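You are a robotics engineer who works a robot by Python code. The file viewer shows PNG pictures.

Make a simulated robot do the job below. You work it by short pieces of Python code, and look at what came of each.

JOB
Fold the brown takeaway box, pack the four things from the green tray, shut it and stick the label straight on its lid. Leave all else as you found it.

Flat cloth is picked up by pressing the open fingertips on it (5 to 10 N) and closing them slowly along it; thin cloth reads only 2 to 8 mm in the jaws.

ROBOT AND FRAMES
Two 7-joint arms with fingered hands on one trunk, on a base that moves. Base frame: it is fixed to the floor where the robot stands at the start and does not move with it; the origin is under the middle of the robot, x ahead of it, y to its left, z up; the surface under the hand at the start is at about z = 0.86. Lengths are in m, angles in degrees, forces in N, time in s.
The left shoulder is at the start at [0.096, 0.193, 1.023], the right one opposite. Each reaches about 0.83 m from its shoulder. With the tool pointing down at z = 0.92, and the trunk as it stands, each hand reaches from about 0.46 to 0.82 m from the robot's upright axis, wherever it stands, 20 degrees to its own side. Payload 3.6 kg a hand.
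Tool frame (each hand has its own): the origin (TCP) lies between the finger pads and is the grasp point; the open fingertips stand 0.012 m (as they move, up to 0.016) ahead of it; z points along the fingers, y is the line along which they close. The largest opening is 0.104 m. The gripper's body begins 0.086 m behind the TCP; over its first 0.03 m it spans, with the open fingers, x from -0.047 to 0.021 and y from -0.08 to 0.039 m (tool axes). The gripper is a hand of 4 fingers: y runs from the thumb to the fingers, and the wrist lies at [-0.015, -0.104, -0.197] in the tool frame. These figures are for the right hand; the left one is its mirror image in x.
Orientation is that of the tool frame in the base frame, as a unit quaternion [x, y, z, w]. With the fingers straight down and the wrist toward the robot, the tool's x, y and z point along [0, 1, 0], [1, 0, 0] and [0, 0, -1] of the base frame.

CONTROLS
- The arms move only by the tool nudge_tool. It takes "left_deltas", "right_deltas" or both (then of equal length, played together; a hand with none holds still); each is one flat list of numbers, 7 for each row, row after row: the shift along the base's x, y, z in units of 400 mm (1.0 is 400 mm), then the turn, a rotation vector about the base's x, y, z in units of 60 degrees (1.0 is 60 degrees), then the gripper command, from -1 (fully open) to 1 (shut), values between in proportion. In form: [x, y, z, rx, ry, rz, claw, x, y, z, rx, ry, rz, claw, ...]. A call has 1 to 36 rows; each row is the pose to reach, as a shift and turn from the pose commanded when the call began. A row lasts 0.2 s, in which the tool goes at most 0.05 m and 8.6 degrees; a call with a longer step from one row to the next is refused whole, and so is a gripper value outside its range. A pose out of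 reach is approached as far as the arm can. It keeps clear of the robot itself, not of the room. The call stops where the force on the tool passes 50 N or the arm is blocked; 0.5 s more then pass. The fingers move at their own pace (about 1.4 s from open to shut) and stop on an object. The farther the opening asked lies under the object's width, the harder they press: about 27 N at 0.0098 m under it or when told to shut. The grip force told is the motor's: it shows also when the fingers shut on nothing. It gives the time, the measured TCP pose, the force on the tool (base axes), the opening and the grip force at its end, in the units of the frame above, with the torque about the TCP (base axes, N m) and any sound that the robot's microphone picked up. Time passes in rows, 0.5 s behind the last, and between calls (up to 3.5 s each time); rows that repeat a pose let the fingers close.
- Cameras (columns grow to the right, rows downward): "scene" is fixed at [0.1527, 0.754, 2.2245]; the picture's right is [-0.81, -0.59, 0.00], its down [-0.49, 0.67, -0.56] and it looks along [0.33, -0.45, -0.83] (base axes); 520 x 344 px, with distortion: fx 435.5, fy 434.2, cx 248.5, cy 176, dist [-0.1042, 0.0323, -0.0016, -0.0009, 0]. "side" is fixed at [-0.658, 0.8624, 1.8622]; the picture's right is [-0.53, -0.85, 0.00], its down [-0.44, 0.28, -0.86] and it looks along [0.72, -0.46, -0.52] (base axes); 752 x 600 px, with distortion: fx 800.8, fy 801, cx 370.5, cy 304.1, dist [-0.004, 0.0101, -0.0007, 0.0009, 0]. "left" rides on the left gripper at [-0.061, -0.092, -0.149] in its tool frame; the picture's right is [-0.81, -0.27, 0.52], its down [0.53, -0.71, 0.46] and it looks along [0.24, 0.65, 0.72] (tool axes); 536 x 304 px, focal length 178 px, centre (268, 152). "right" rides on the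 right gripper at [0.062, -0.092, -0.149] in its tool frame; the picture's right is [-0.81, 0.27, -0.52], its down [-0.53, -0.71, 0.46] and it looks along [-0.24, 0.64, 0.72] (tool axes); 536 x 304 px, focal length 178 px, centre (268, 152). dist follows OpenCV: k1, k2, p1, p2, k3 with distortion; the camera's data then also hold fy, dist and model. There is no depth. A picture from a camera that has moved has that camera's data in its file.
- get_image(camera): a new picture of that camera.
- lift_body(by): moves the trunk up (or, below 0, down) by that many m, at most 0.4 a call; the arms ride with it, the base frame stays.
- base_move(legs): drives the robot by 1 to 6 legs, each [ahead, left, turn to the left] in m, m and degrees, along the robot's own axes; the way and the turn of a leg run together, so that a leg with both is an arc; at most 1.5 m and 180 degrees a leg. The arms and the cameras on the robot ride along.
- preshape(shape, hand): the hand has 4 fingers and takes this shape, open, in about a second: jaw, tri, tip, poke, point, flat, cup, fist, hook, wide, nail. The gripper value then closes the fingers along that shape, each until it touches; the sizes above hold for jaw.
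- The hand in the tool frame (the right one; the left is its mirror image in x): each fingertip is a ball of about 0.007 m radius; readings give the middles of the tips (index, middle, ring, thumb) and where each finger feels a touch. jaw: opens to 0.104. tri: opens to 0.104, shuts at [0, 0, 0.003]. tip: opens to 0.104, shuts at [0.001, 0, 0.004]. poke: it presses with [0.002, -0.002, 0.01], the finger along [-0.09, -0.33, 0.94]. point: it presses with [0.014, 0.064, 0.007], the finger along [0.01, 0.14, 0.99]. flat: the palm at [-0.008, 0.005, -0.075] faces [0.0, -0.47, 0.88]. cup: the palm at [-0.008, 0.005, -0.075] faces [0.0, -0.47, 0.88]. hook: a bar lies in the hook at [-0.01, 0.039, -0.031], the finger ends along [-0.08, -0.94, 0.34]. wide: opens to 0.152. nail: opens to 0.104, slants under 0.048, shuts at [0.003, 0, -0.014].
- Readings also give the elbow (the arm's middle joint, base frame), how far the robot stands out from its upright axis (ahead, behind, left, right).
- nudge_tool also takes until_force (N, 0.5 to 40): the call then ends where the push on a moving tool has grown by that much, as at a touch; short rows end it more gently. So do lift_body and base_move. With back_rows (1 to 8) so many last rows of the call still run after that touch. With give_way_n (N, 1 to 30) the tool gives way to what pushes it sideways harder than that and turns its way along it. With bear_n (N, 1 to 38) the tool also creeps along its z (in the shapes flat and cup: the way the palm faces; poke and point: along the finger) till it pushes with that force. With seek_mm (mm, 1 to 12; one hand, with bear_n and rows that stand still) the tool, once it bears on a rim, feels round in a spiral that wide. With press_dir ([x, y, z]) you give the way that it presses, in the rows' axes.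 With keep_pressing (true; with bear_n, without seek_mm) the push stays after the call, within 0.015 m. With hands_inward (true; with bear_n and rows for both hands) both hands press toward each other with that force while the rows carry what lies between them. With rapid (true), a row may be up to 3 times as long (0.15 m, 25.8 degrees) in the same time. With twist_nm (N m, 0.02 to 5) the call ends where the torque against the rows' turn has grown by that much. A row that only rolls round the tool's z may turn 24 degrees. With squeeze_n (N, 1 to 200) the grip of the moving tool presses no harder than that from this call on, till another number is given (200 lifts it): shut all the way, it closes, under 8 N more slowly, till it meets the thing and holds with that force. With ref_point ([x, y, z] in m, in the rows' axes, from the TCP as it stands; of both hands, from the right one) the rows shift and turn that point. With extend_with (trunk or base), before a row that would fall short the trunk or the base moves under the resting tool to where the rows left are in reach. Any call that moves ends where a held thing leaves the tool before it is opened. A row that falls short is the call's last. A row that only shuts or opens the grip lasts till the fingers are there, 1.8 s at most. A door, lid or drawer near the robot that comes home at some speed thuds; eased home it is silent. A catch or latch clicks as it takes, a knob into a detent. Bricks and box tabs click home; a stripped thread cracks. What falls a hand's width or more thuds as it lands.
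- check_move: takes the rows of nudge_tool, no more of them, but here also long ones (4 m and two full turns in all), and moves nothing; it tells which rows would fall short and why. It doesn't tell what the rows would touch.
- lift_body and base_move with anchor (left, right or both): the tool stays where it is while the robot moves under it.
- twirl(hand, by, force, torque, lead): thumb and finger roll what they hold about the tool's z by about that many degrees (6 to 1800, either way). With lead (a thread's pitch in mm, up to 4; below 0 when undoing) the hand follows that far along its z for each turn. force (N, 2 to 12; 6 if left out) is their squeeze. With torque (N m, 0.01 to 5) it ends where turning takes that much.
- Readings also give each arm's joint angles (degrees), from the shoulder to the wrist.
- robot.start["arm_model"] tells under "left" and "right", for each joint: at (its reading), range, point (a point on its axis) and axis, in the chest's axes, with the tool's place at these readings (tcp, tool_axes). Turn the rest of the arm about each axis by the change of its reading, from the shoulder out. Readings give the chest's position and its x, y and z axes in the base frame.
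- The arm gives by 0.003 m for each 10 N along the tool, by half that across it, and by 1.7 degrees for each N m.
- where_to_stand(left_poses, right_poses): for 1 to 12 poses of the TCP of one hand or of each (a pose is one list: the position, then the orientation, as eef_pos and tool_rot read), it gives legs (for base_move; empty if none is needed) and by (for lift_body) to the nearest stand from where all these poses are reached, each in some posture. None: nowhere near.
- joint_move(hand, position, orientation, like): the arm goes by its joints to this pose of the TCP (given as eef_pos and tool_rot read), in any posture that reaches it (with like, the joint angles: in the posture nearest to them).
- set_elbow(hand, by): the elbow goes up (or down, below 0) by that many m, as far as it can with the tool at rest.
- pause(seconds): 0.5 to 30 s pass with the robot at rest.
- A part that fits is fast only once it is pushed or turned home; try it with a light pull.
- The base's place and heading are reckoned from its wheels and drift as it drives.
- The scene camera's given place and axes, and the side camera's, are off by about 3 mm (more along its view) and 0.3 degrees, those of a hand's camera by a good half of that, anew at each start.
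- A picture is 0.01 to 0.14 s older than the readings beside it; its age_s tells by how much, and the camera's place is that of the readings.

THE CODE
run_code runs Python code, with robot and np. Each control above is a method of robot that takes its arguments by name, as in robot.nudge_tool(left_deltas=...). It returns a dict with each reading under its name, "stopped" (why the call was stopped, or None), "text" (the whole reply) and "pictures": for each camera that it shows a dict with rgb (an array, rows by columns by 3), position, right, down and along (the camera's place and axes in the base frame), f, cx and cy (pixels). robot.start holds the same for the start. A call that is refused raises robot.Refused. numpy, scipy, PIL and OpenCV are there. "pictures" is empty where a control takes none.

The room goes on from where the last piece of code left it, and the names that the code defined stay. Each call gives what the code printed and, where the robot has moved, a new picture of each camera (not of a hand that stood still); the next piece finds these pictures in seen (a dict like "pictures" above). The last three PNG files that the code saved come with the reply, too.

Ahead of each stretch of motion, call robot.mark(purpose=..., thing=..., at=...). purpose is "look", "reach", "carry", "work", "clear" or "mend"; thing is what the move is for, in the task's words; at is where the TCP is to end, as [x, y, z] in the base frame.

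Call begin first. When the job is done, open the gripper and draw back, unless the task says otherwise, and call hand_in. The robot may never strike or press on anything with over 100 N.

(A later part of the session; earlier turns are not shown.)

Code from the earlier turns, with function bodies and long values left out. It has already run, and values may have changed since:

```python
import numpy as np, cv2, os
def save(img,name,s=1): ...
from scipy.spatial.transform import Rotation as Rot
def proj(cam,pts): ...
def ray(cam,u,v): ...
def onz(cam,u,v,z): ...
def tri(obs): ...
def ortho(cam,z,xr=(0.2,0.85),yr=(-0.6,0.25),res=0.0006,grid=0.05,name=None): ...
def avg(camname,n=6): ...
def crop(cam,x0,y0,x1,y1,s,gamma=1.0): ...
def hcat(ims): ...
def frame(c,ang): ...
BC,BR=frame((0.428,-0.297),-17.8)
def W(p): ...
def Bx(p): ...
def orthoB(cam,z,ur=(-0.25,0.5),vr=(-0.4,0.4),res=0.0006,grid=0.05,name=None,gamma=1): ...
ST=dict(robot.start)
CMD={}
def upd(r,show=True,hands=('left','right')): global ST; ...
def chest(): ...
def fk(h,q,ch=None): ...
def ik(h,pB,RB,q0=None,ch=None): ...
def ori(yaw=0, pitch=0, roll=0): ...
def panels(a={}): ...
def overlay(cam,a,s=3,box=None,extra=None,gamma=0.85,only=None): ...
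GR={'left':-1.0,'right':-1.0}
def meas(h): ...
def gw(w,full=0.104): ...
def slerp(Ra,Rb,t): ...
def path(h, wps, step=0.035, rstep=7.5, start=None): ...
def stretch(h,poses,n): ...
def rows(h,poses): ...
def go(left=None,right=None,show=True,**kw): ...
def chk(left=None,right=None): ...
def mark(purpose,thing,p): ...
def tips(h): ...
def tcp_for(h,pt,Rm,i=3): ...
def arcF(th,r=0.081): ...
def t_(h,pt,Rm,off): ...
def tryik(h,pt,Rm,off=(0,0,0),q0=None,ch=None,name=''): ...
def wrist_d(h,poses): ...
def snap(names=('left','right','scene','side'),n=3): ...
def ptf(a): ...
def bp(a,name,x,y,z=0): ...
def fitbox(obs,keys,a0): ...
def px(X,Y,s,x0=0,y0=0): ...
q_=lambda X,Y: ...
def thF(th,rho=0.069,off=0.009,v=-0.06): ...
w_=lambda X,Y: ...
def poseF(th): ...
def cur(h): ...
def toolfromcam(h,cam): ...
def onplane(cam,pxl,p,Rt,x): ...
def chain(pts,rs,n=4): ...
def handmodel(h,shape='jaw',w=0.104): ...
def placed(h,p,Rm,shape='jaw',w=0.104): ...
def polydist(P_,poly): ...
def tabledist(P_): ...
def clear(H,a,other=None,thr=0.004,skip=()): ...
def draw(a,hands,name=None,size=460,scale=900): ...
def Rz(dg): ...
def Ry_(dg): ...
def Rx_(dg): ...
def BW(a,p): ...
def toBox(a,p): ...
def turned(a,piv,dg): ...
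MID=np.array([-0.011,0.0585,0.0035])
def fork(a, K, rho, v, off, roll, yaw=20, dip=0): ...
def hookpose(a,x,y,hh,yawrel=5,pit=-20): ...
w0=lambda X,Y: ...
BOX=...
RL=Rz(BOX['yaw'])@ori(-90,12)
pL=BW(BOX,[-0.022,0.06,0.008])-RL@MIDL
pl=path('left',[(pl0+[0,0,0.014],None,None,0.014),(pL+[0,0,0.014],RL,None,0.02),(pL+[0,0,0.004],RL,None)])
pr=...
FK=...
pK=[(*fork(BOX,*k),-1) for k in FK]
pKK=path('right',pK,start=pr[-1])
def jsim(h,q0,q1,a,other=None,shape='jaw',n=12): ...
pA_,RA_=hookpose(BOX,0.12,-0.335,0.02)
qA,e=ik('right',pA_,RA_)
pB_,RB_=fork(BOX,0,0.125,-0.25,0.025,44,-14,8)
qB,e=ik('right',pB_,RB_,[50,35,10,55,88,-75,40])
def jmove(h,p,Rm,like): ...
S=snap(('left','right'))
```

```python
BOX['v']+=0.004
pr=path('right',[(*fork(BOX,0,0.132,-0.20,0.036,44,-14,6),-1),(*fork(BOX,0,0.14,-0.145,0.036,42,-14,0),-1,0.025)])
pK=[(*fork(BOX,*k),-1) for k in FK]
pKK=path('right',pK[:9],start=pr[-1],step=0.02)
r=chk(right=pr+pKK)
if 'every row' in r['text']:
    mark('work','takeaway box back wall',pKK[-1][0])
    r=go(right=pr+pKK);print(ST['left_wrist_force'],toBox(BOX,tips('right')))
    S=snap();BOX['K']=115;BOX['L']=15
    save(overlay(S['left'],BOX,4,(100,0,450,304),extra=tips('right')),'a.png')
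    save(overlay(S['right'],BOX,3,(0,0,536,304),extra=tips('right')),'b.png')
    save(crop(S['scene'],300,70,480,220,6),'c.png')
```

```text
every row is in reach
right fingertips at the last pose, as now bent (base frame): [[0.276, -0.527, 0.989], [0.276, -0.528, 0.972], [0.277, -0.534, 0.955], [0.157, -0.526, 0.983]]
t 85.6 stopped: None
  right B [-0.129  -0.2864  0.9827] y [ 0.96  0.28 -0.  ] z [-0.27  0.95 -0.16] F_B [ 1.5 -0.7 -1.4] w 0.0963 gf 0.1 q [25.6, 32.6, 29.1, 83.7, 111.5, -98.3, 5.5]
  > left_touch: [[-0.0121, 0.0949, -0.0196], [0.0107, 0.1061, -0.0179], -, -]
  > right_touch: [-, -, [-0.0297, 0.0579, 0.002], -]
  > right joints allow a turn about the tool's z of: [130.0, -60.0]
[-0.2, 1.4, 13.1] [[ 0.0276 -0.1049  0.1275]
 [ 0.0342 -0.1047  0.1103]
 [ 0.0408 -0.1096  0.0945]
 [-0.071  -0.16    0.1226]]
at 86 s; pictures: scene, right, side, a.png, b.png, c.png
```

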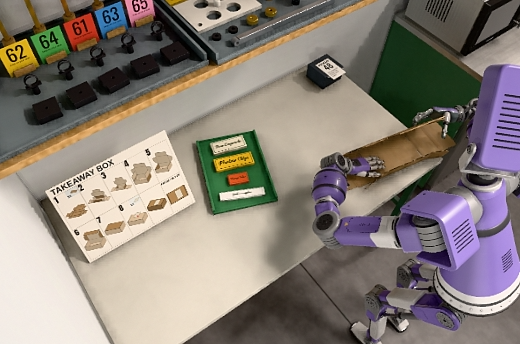

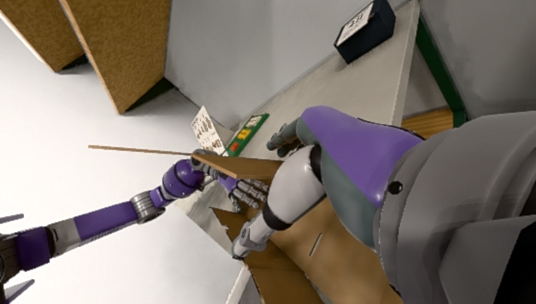

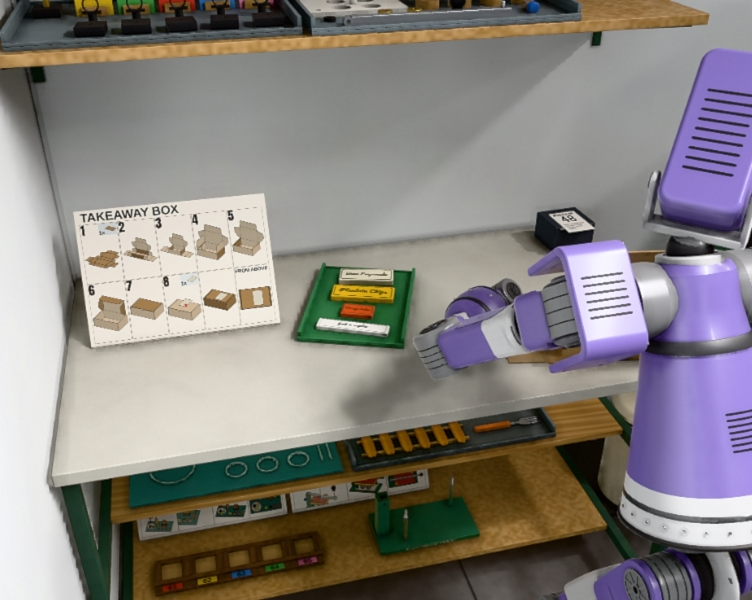

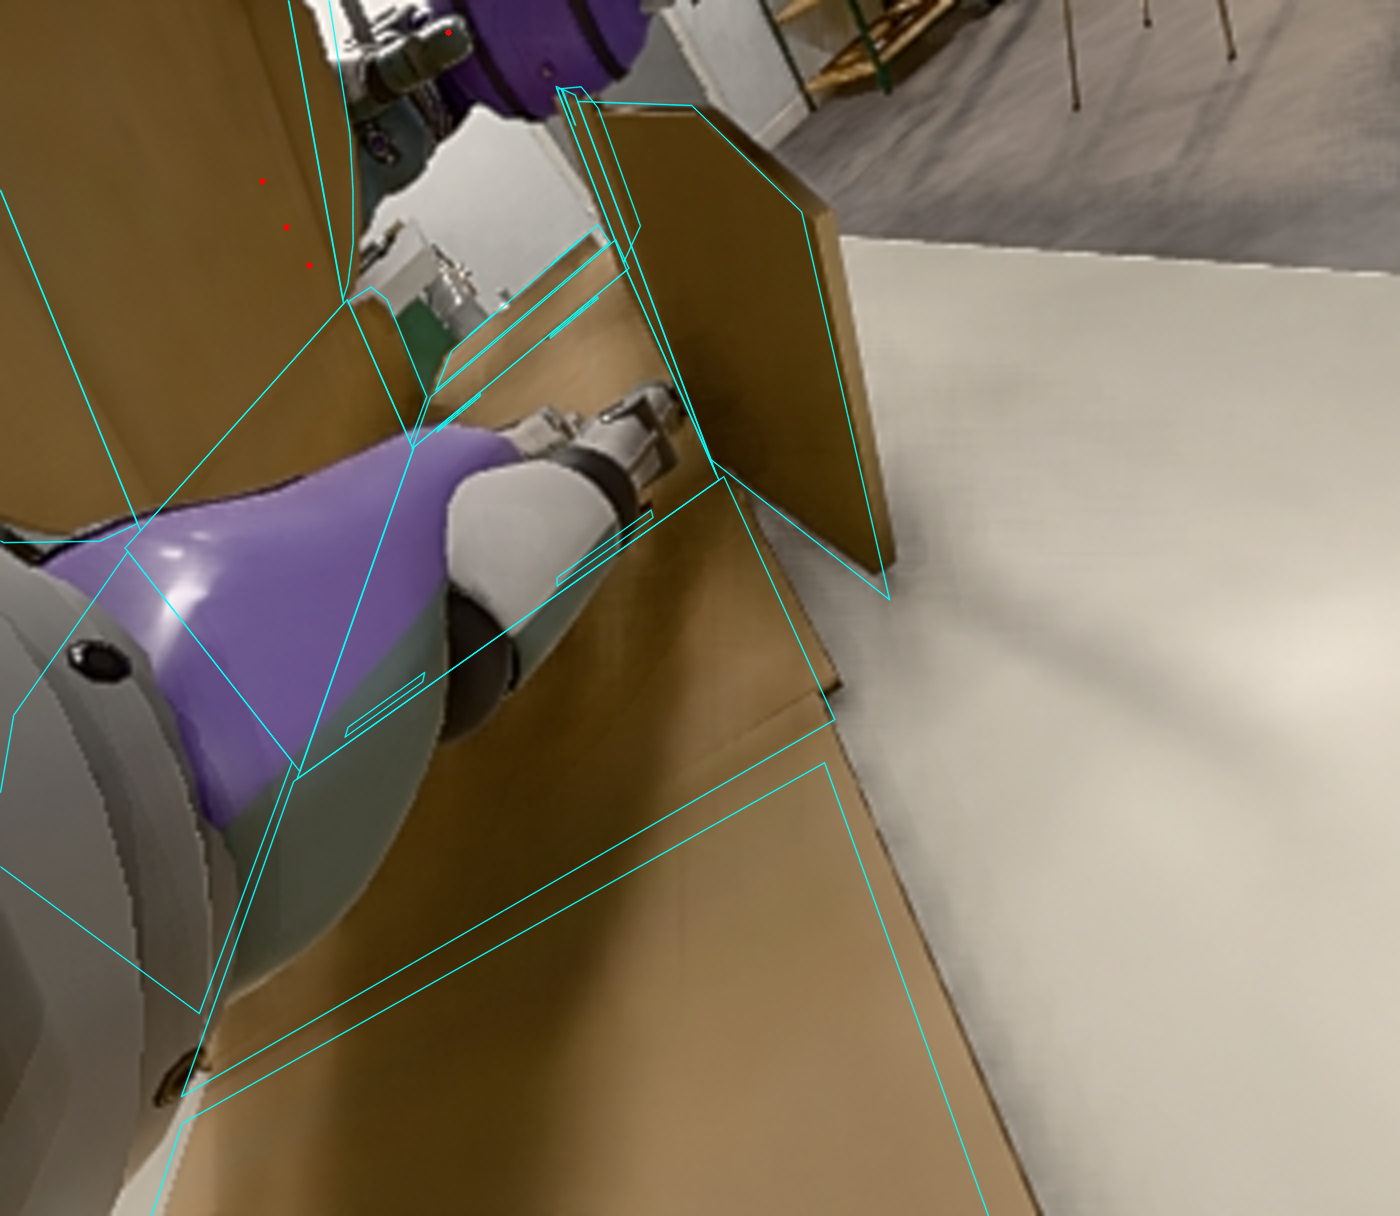

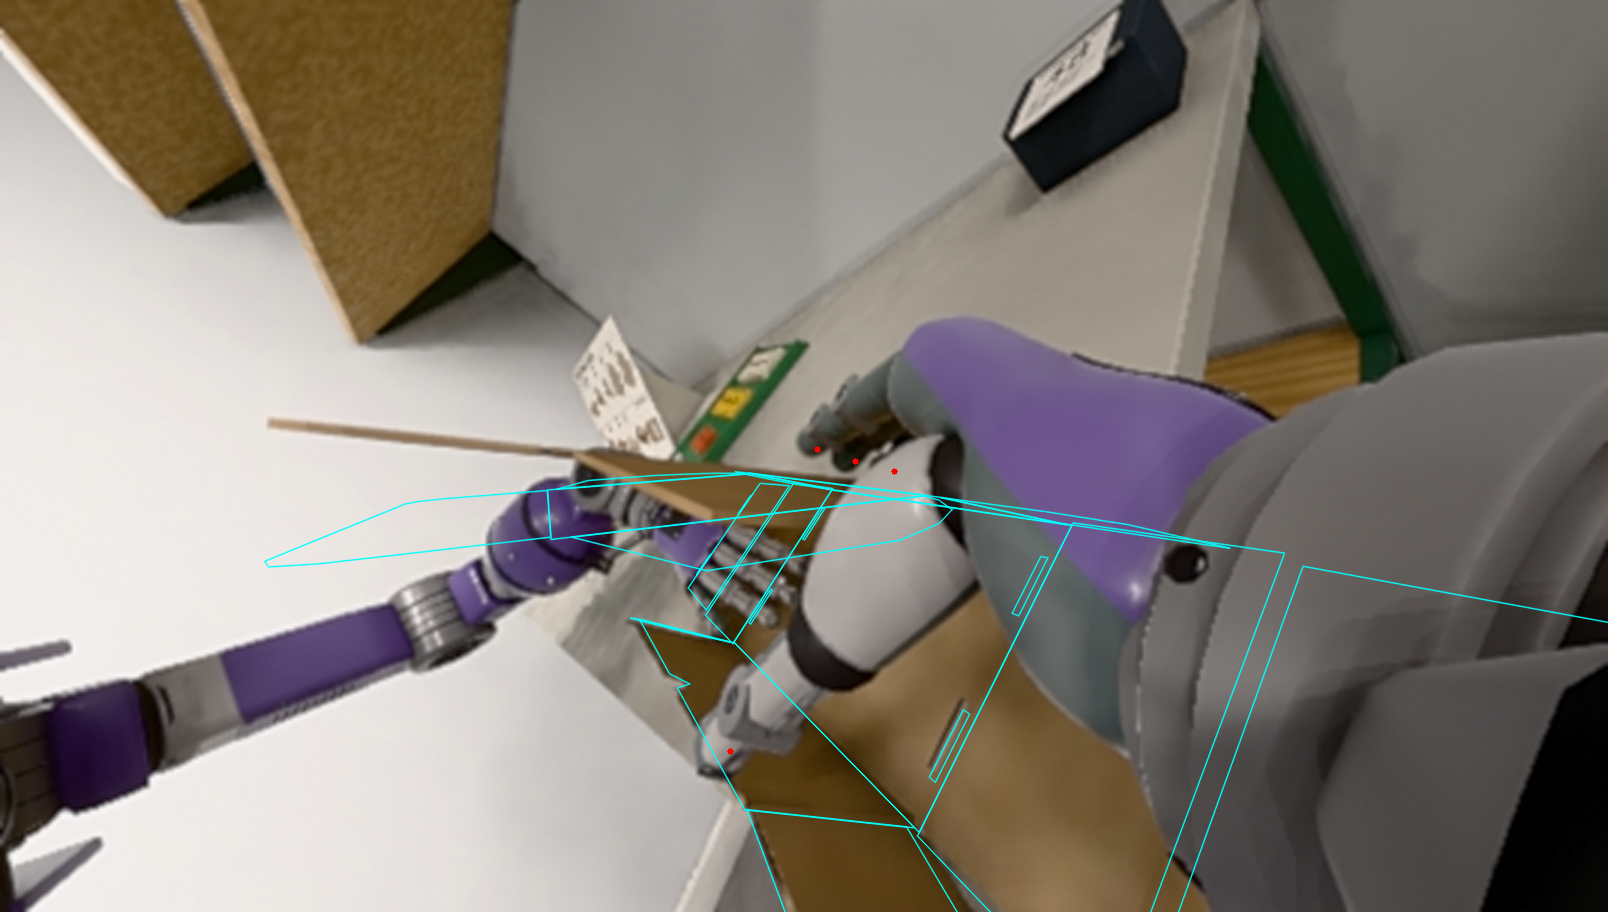

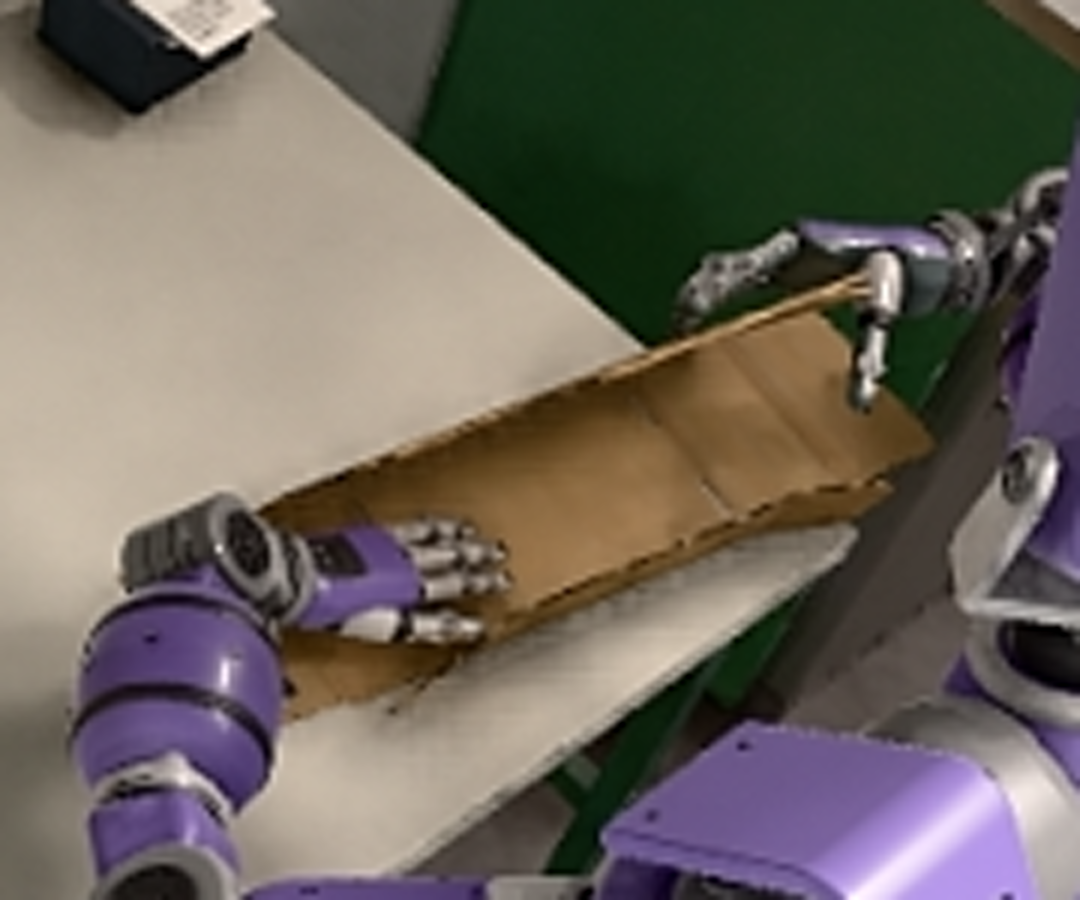

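```python
pKK=path('right',pK[9:]+[(*fork(BOX,151,.118,-.103,.022,100,30,12),-1)],step=0.012)
r=chk(right=pKK)
mark('work','takeaway box back wall',pKK[-1][0])
r=go(right=pKK,until_force=8);print(ST['left_wrist_force'],toBox(BOX,tips('right')))
S=snap();BOX['K']=147;BOX['L']=3
save(overlay(S['left'],BOX,4,(100,0,450,304),extra=tips('right')),'a.png')
save(overlay(S['right'],BOX,3,(0,0,536,304),extra=tips('right')),'b.png')
save(crop(S['scene'],300,70,480,220,6),'c.png')
```

```text
every row is in reach
right fingertips at the last pose, as now bent (base frame): [[0.233, -0.5, 0.953], [0.234, -0.503, 0.937], [0.235, -0.512, 0.921], [0.114, -0.507, 0.943]]
t 89.5 stopped: stopped in row 7 (right hand): the force on the tool changed by as much as was asked; the commanded pose now lies on the row's line, as far along as the tool got
  right B [-0.1714 -0.2782  0.9513] y [0.94 0.32 0.08] z [-0.29  0.92 -0.27] F_B [3.7 0.7 5.9] w 0.0971 gf 0.1 q [17.0, 31.7, 31.0, 89.0, 112.4, -98.4, -4.9]
  > left_touch: [-, [0.0101, 0.1014, -0.0106], -, -]
  > right_touch: [-, -, [-0.0305, 0.0576, 0.0021], [0.0078, -0.0446, -0.034]]
  > right joints allow a turn about the tool's z of: [170.0, -60.0]
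  > stopped in row 7 (right hand): the force on the tool changed by as much as was asked; the commanded pose now lies on the row's line, as far along as the tool got
[-1.6, -1.6, 8.7] [[-0.012  -0.1011  0.0999]
 [-0.0091 -0.1037  0.0836]
 [-0.004  -0.109   0.0699]
 [-0.1103 -0.1643  0.0859]]
at 90 s; pictures: scene, right, left, side, a.png, b.png, c.png
```

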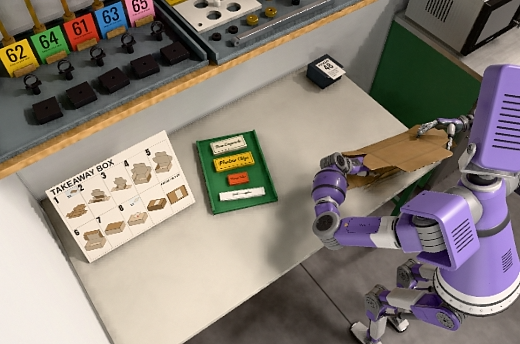

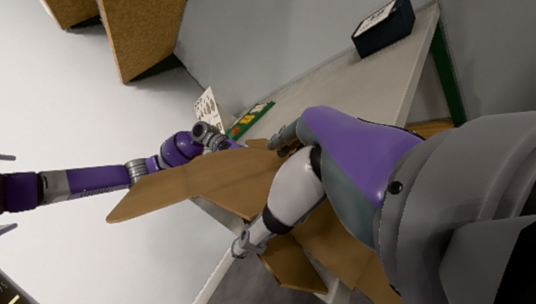

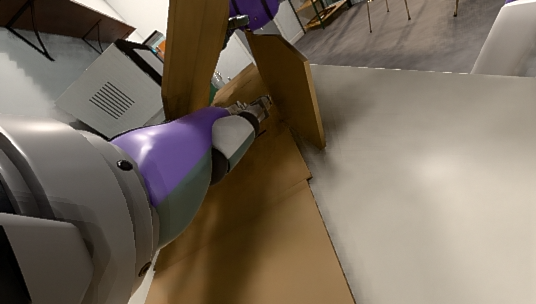

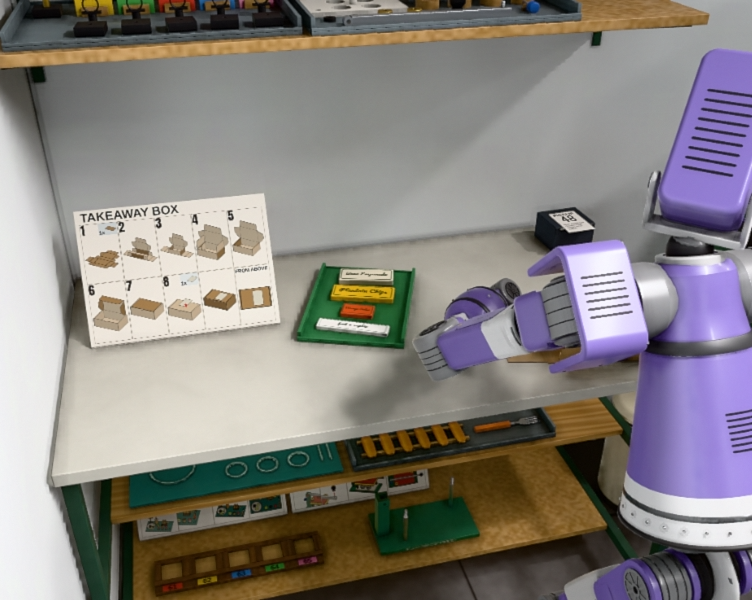

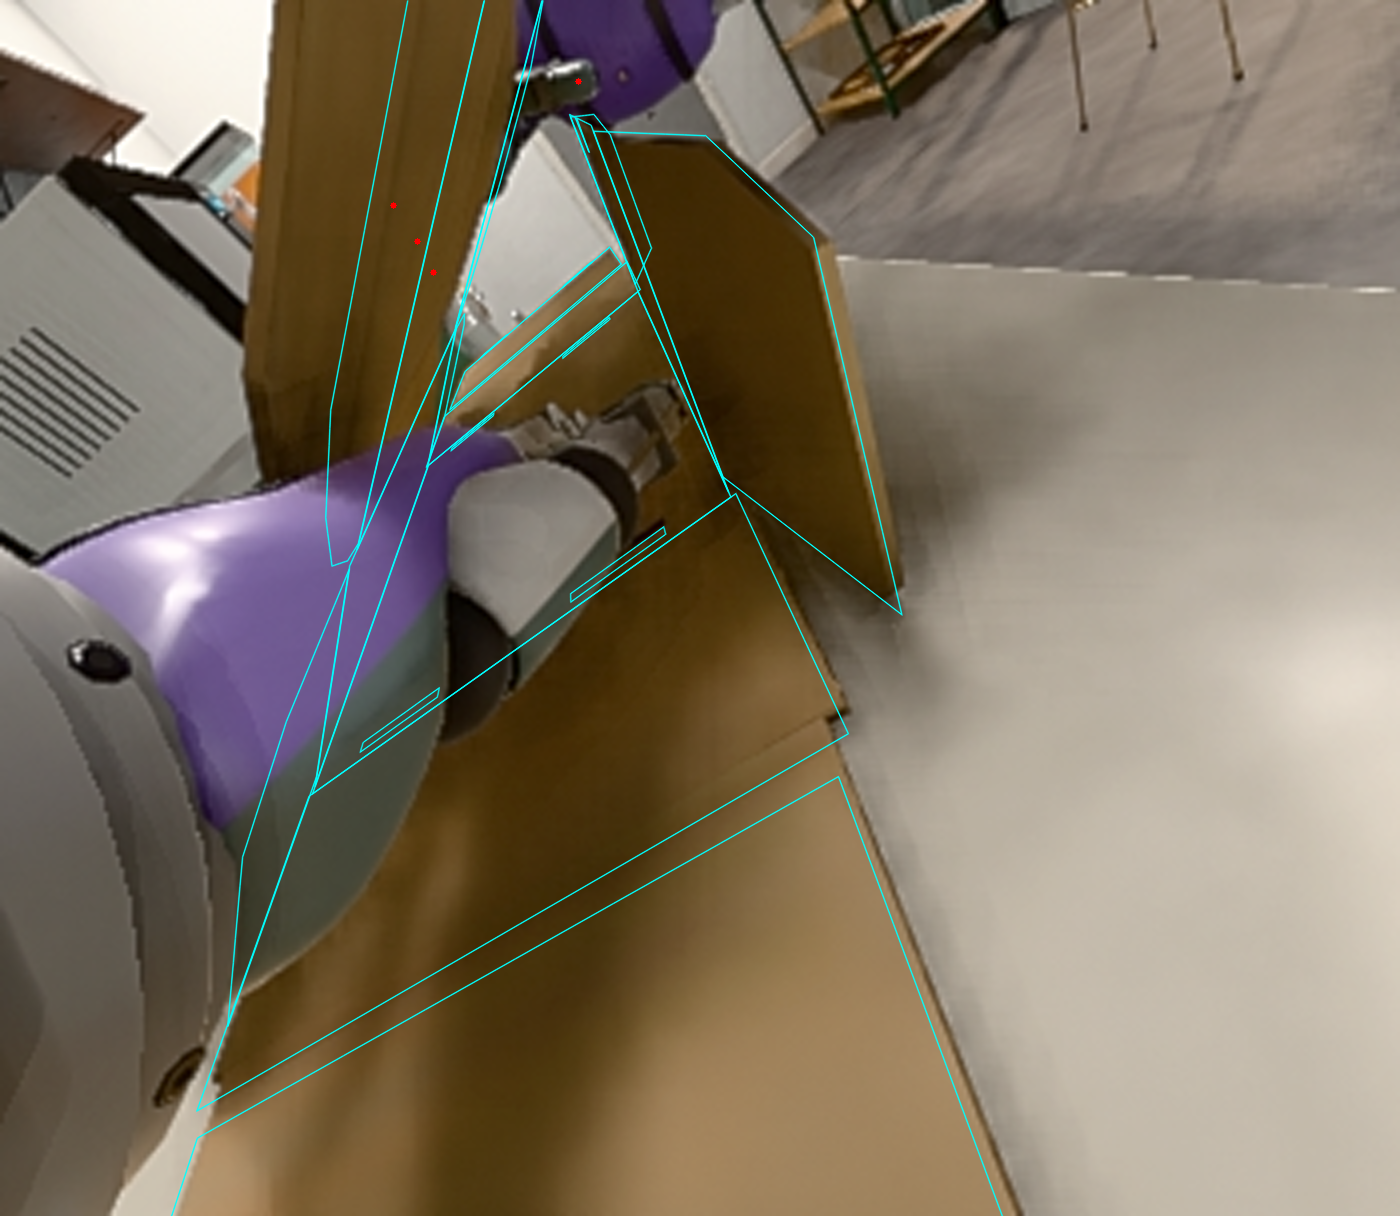

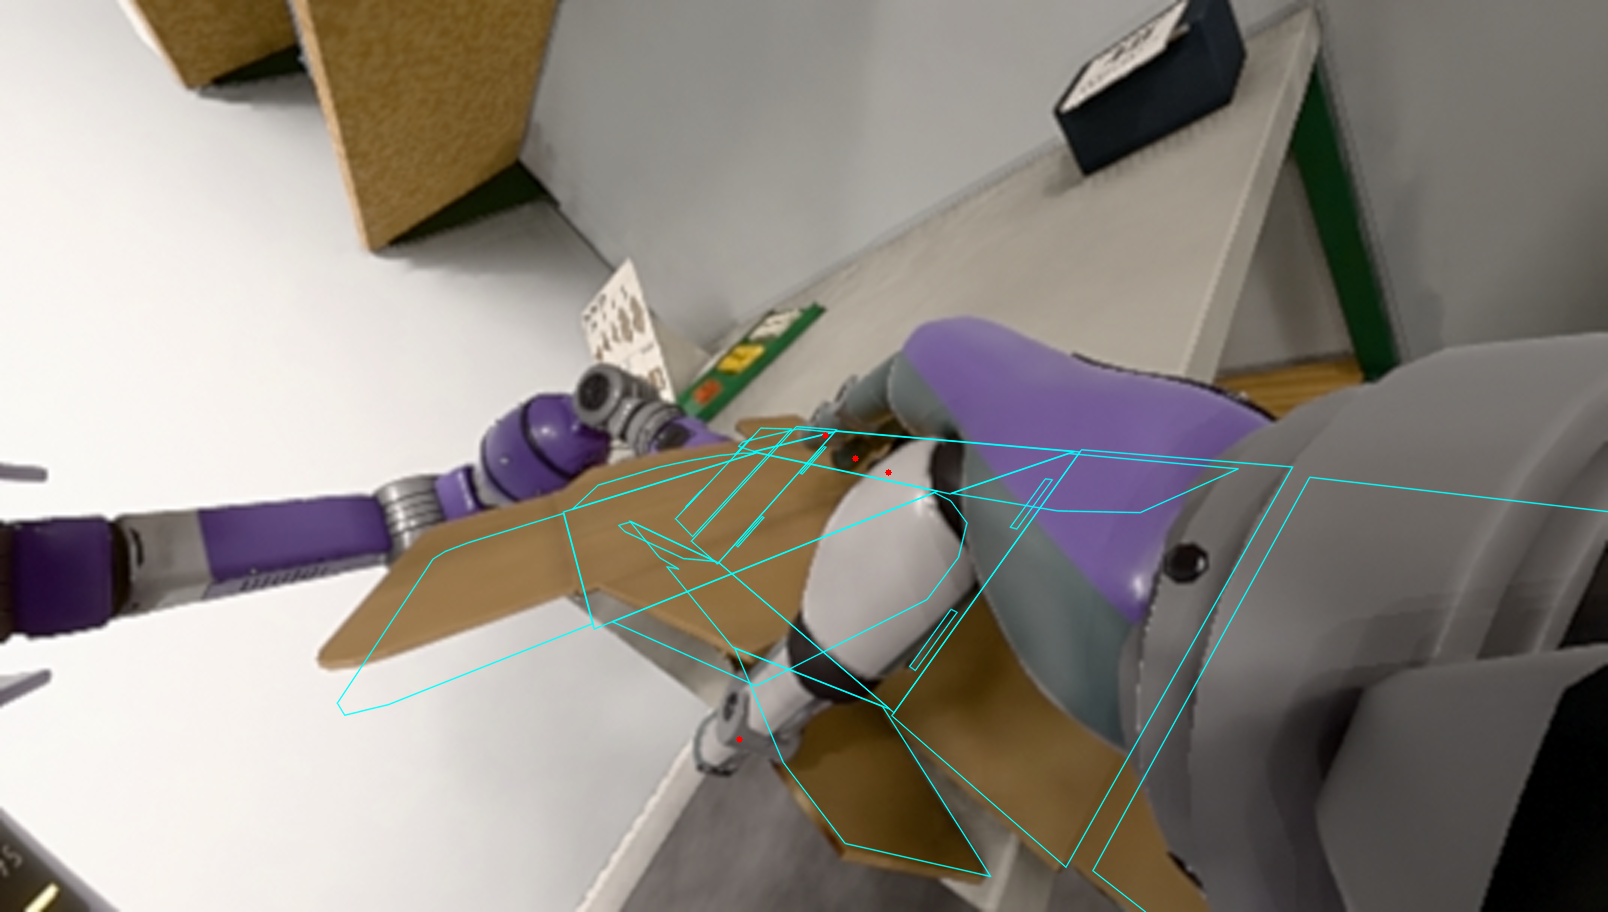

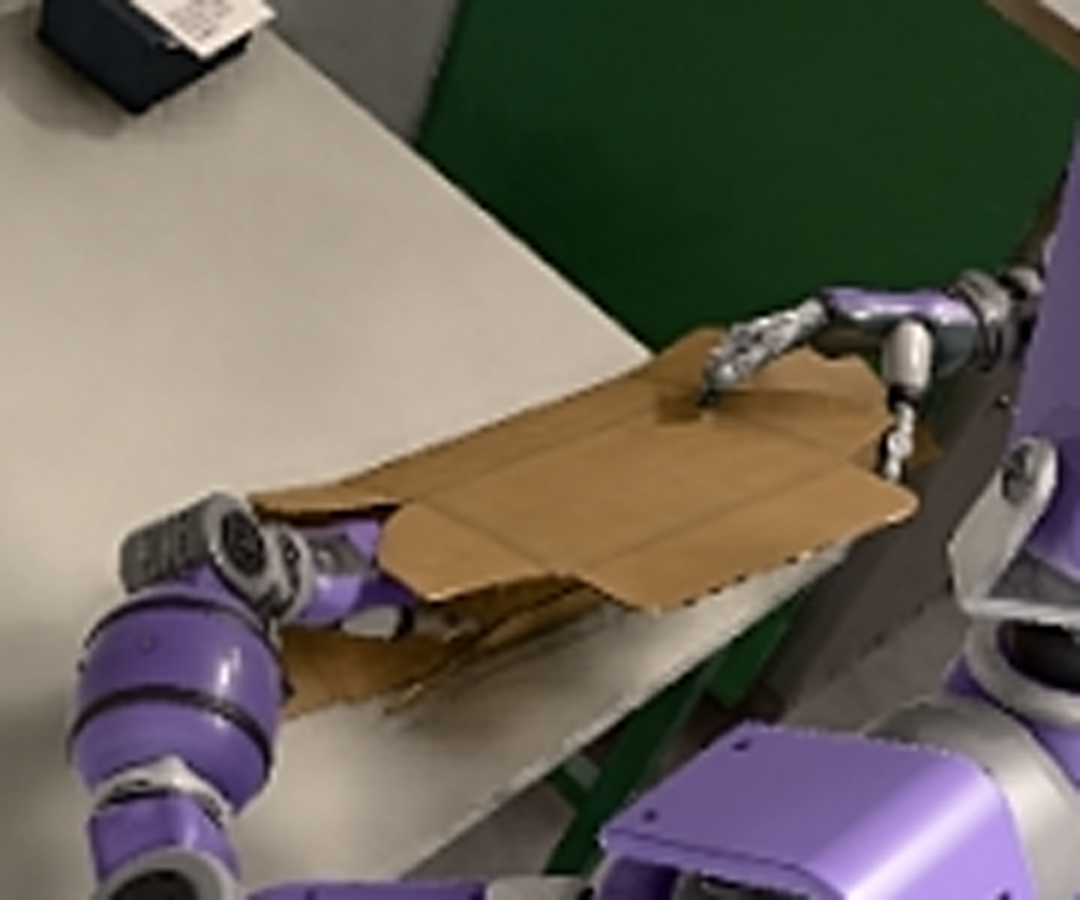

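```python
back=[(*fork(BOX,*k),-1) for k in ((135,.118,-.103,.02,98,30,10),(120,.118,-.103,.018,94,28,9),(105,.118,-.103,.016,90,24,9),(90,.118,-.103,.016,84,20,10),(75,.118,-.106,.018,78,16,12),(62,.115,-.125,.02,74,12,14),(60,.10,-.185,.02,74,8,18))]
pb=path('right',back,step=0.03)
r=chk(right=pb)
mark('clear','takeaway box back wall',pb[-1][0])
r=go(right=pb);print(ST['left_wrist_force'],toBox(BOX,tips('right')))
S=snap();BOX['K']=70;BOX['L']=0
save(overlay(S['left'],BOX,4,(0,0,400,304),extra=tips('right')),'a.png')
save(overlay(S['right'],BOX,3,(0,0,536,304),extra=tips('right')),'b.png')
save(crop(S['scene'],300,50,480,200,6),'c.png')
```

```text
every row is in reach
right fingertips at the last pose, as now bent (base frame): [[0.336, -0.651, 0.95], [0.329, -0.652, 0.934], [0.321, -0.656, 0.92], [0.232, -0.603, 0.985]]
t 93.7 stopped: None
  right B [-0.0349 -0.3627  0.9647] y [ 0.93 -0.14 -0.33] z [ 0.05  0.96 -0.26] F_B [ 0.8 -0.4  0.4] w 0.0972 gf 0.1 q [31.5, 43.2, 22.1, 75.0, 99.1, -81.3, 23.1]
  > left_touch: [-, [0.0109, 0.1044, -0.0146], -, -]
  > right joints allow a turn about the tool's z of: [90.0, -60.0]
[0.3, 1.2, 2.4] [[ 0.1479 -0.1812  0.0889]
 [ 0.1425 -0.1853  0.0736]
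 [ 0.1394 -0.1938  0.0585]
 [ 0.0359 -0.1914  0.1237]]
at 94 s; pictures: scene, right, left, side, a.png, b.png, c.png
```

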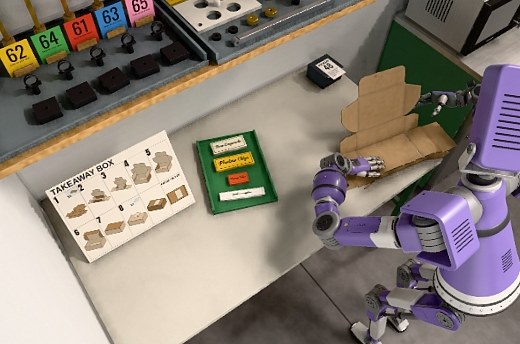

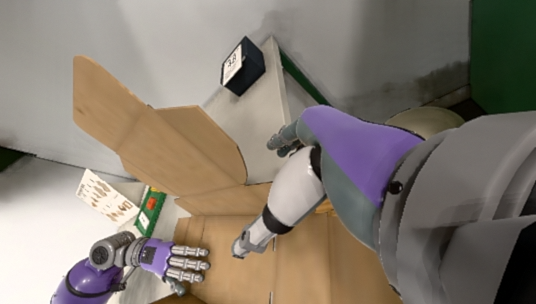

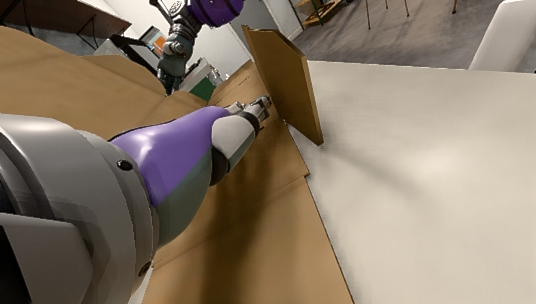

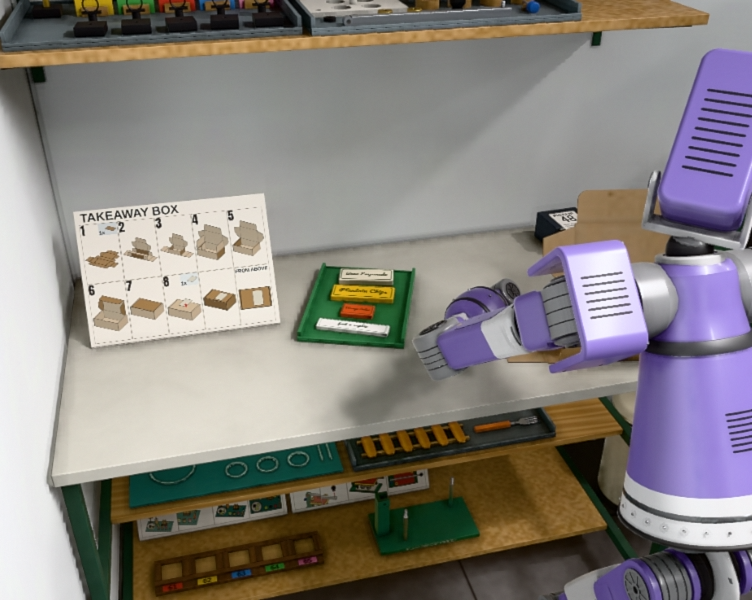

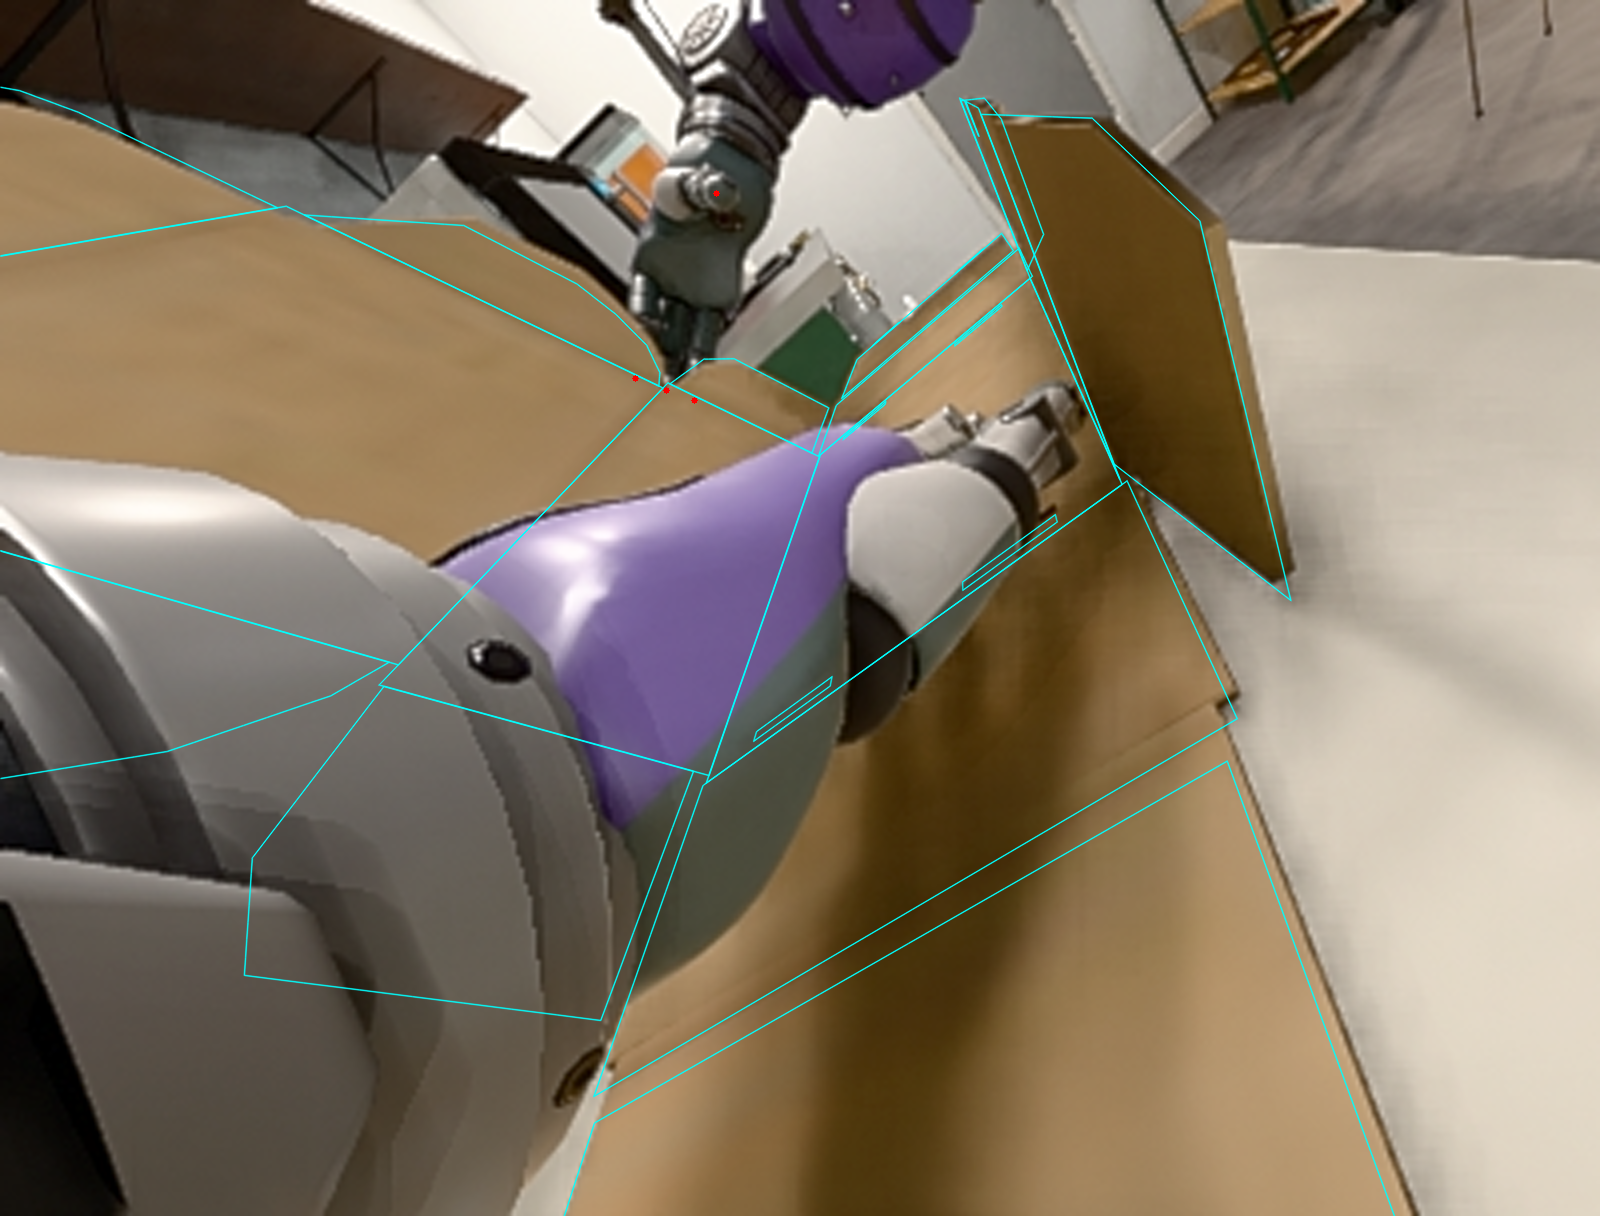

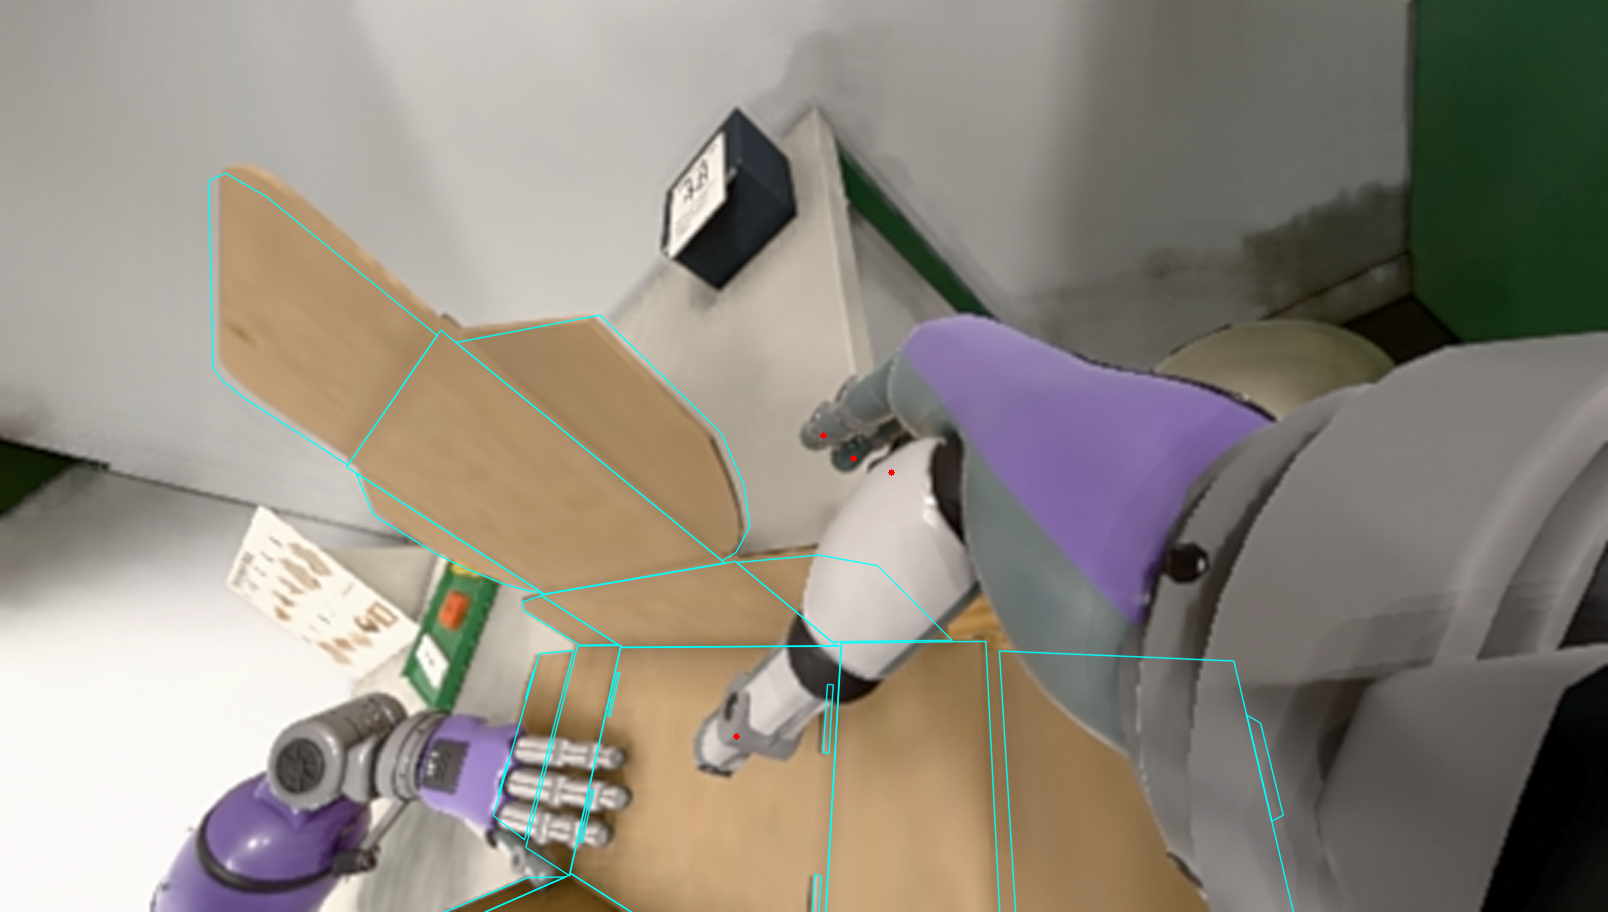

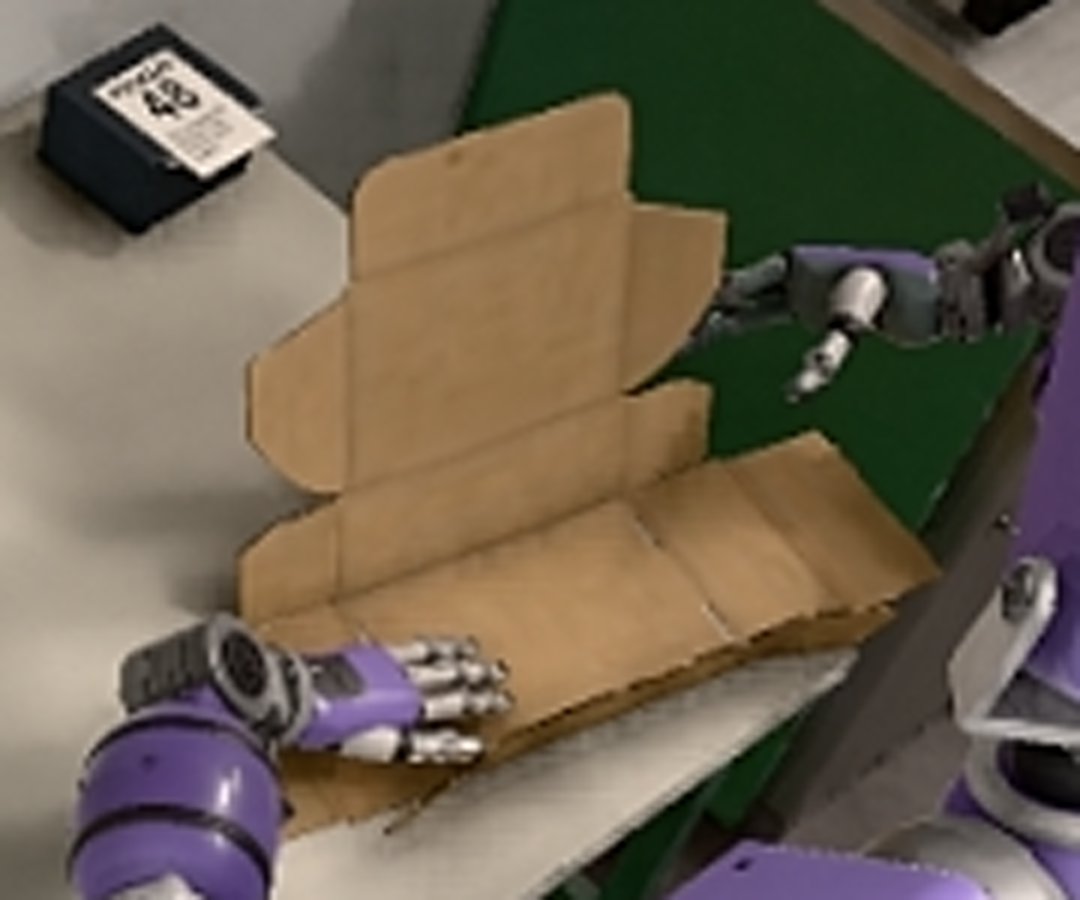

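```python
d=S['right'];c=S['left']
BOX=fitbox([(d,'floor',(.041,-.115),px(824,720,3)),(d,'L',(.308,-.11),px(445,317,3)),(d,'Wr',(.277,-.181),px(592,317,3)),(d,'L',(.158,-.11),px(726,560,3)),(d,'L',(.158,.11),px(538,593,3)),
 (c,'Ol',(-.078,.204),px(1238,693,4)),(c,'L',(.158,-.11),px(668,380,4)),(c,'Wr',(.277,-.181),px(478,218,4))],['u','v','K','L','Wr'],BOX)
BOX.update(EKr=-8,EKl=-10)
IDX=np.array([0.006,0.0585,0.0035]);THJ=np.array([0,-0.0595,0.002])
HL=placed('left',*meas('left'),'flat')
def earpose(a,ear,E,dd,hh,off,Rm,tipo):
    s=1 if ear[-1]=='l' else -1;x=(0.0765+hh)*(1 if ear[1]=='K' else -1)
    pt=bp(dict(a,**{ear:E}),ear,x,s*(0.118+dd),-off);Rm=Rz(a['yaw'])@Rm
    return pt-Rm@tipo,Rm
def report(h,poses,states,other,shape='jaw',thr=0.003):
    for (p,Rm,g),a in zip(poses,states):
        w=0.104*(1-g)/2
        print({k:round(v) for k,v in a.items() if BOX.get(k)!=v},toBox(a,p).round(3),'wd',wrist_d(h,[(p,Rm,g)]),clear(placed(h,p,Rm,shape,w),a,other,thr=thr))
EK=((-8,70,.045,.055,.03,(8,-18,52)),(-8,70,.042,.055,.012,(8,-18,50)),(15,76,.042,.055,.010,(8,-18,48)),(40,80,.044,.055,.010,(10,-18,46)),(65,78,.046,.054,.010,(12,-18,44)),(90,70,.048,.052,.010,(14,-18,42)),(112,64,.05,.05,.010,(14,-18,40)),(132,60,.05,.048,.010,(12,-18,38)),(148,57,.05,.046,.010,(10,-18,36)),(160,55,.05,.045,.010,(8,-18,35)))
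pE=[(*earpose(dict(BOX,K=K),'EKr',E,dd,hh,off,ori(*o),IDX),-1) for E,K,dd,hh,off,o in EK]
report('right',pE,[dict(BOX,K=e[1],EKr=e[0]) for e in EK],HL)
save(np.vstack([draw(dict(BOX,K=EK[i][1],EKr=EK[i][0]),[placed('right',*pE[i][:2]),HL],scale=900) for i in (1,5,9)]),'a.png')
```

```text
{'u': -0.0868, 'v': -0.1623, 'K': 70.2694, 'L': -1.714, 'Wr': 5.3994} res [ 3.1  0.3  1.5  2.1  1.4  1.3  1.   1.7  2.6  0.9 -0.6  1.5 -0.3  1.  -2.1 -0.6]
{'K': 70} [ 0.078 -0.186  0.048] wd [0.543] []
{'K': 70} [ 0.061 -0.186  0.055] wd [0.522] ['idx-EKr -5', 'mid-EKr -1']
{'K': 76, 'EKr': 15} [ 0.037 -0.188  0.064] wd [0.497] ['idx-EKr 1']
{'K': 80, 'EKr': 40} [ 0.015 -0.187  0.068] wd [0.478] ['idx-EKr 2']
{'K': 78, 'EKr': 65} [ 0.002 -0.177  0.072] wd [0.46] ['idx-EKr 2']
{'K': 70, 'EKr': 90} [ 0.001 -0.159  0.077] wd [0.448] ['idx-EKr 2']
{'K': 64, 'EKr': 112} [ 0.005 -0.14   0.079] wd [0.435] ['idx-EKr 2']
{'K': 60, 'EKr': 132} [ 0.013 -0.121  0.077] wd [0.425] ['idx-EKr 1']
{'K': 57, 'EKr': 148} [ 0.022 -0.108  0.071] wd [0.419] ['idx-EKr 1', 'mid-EKr 2']
{'K': 55, 'EKr': 160} [ 0.029 -0.099  0.066] wd [0.417] ['idx-EKr 2', 'mid-EKr -1', 'ring-EKr -3']
at 94 s; pictures: a.png
```

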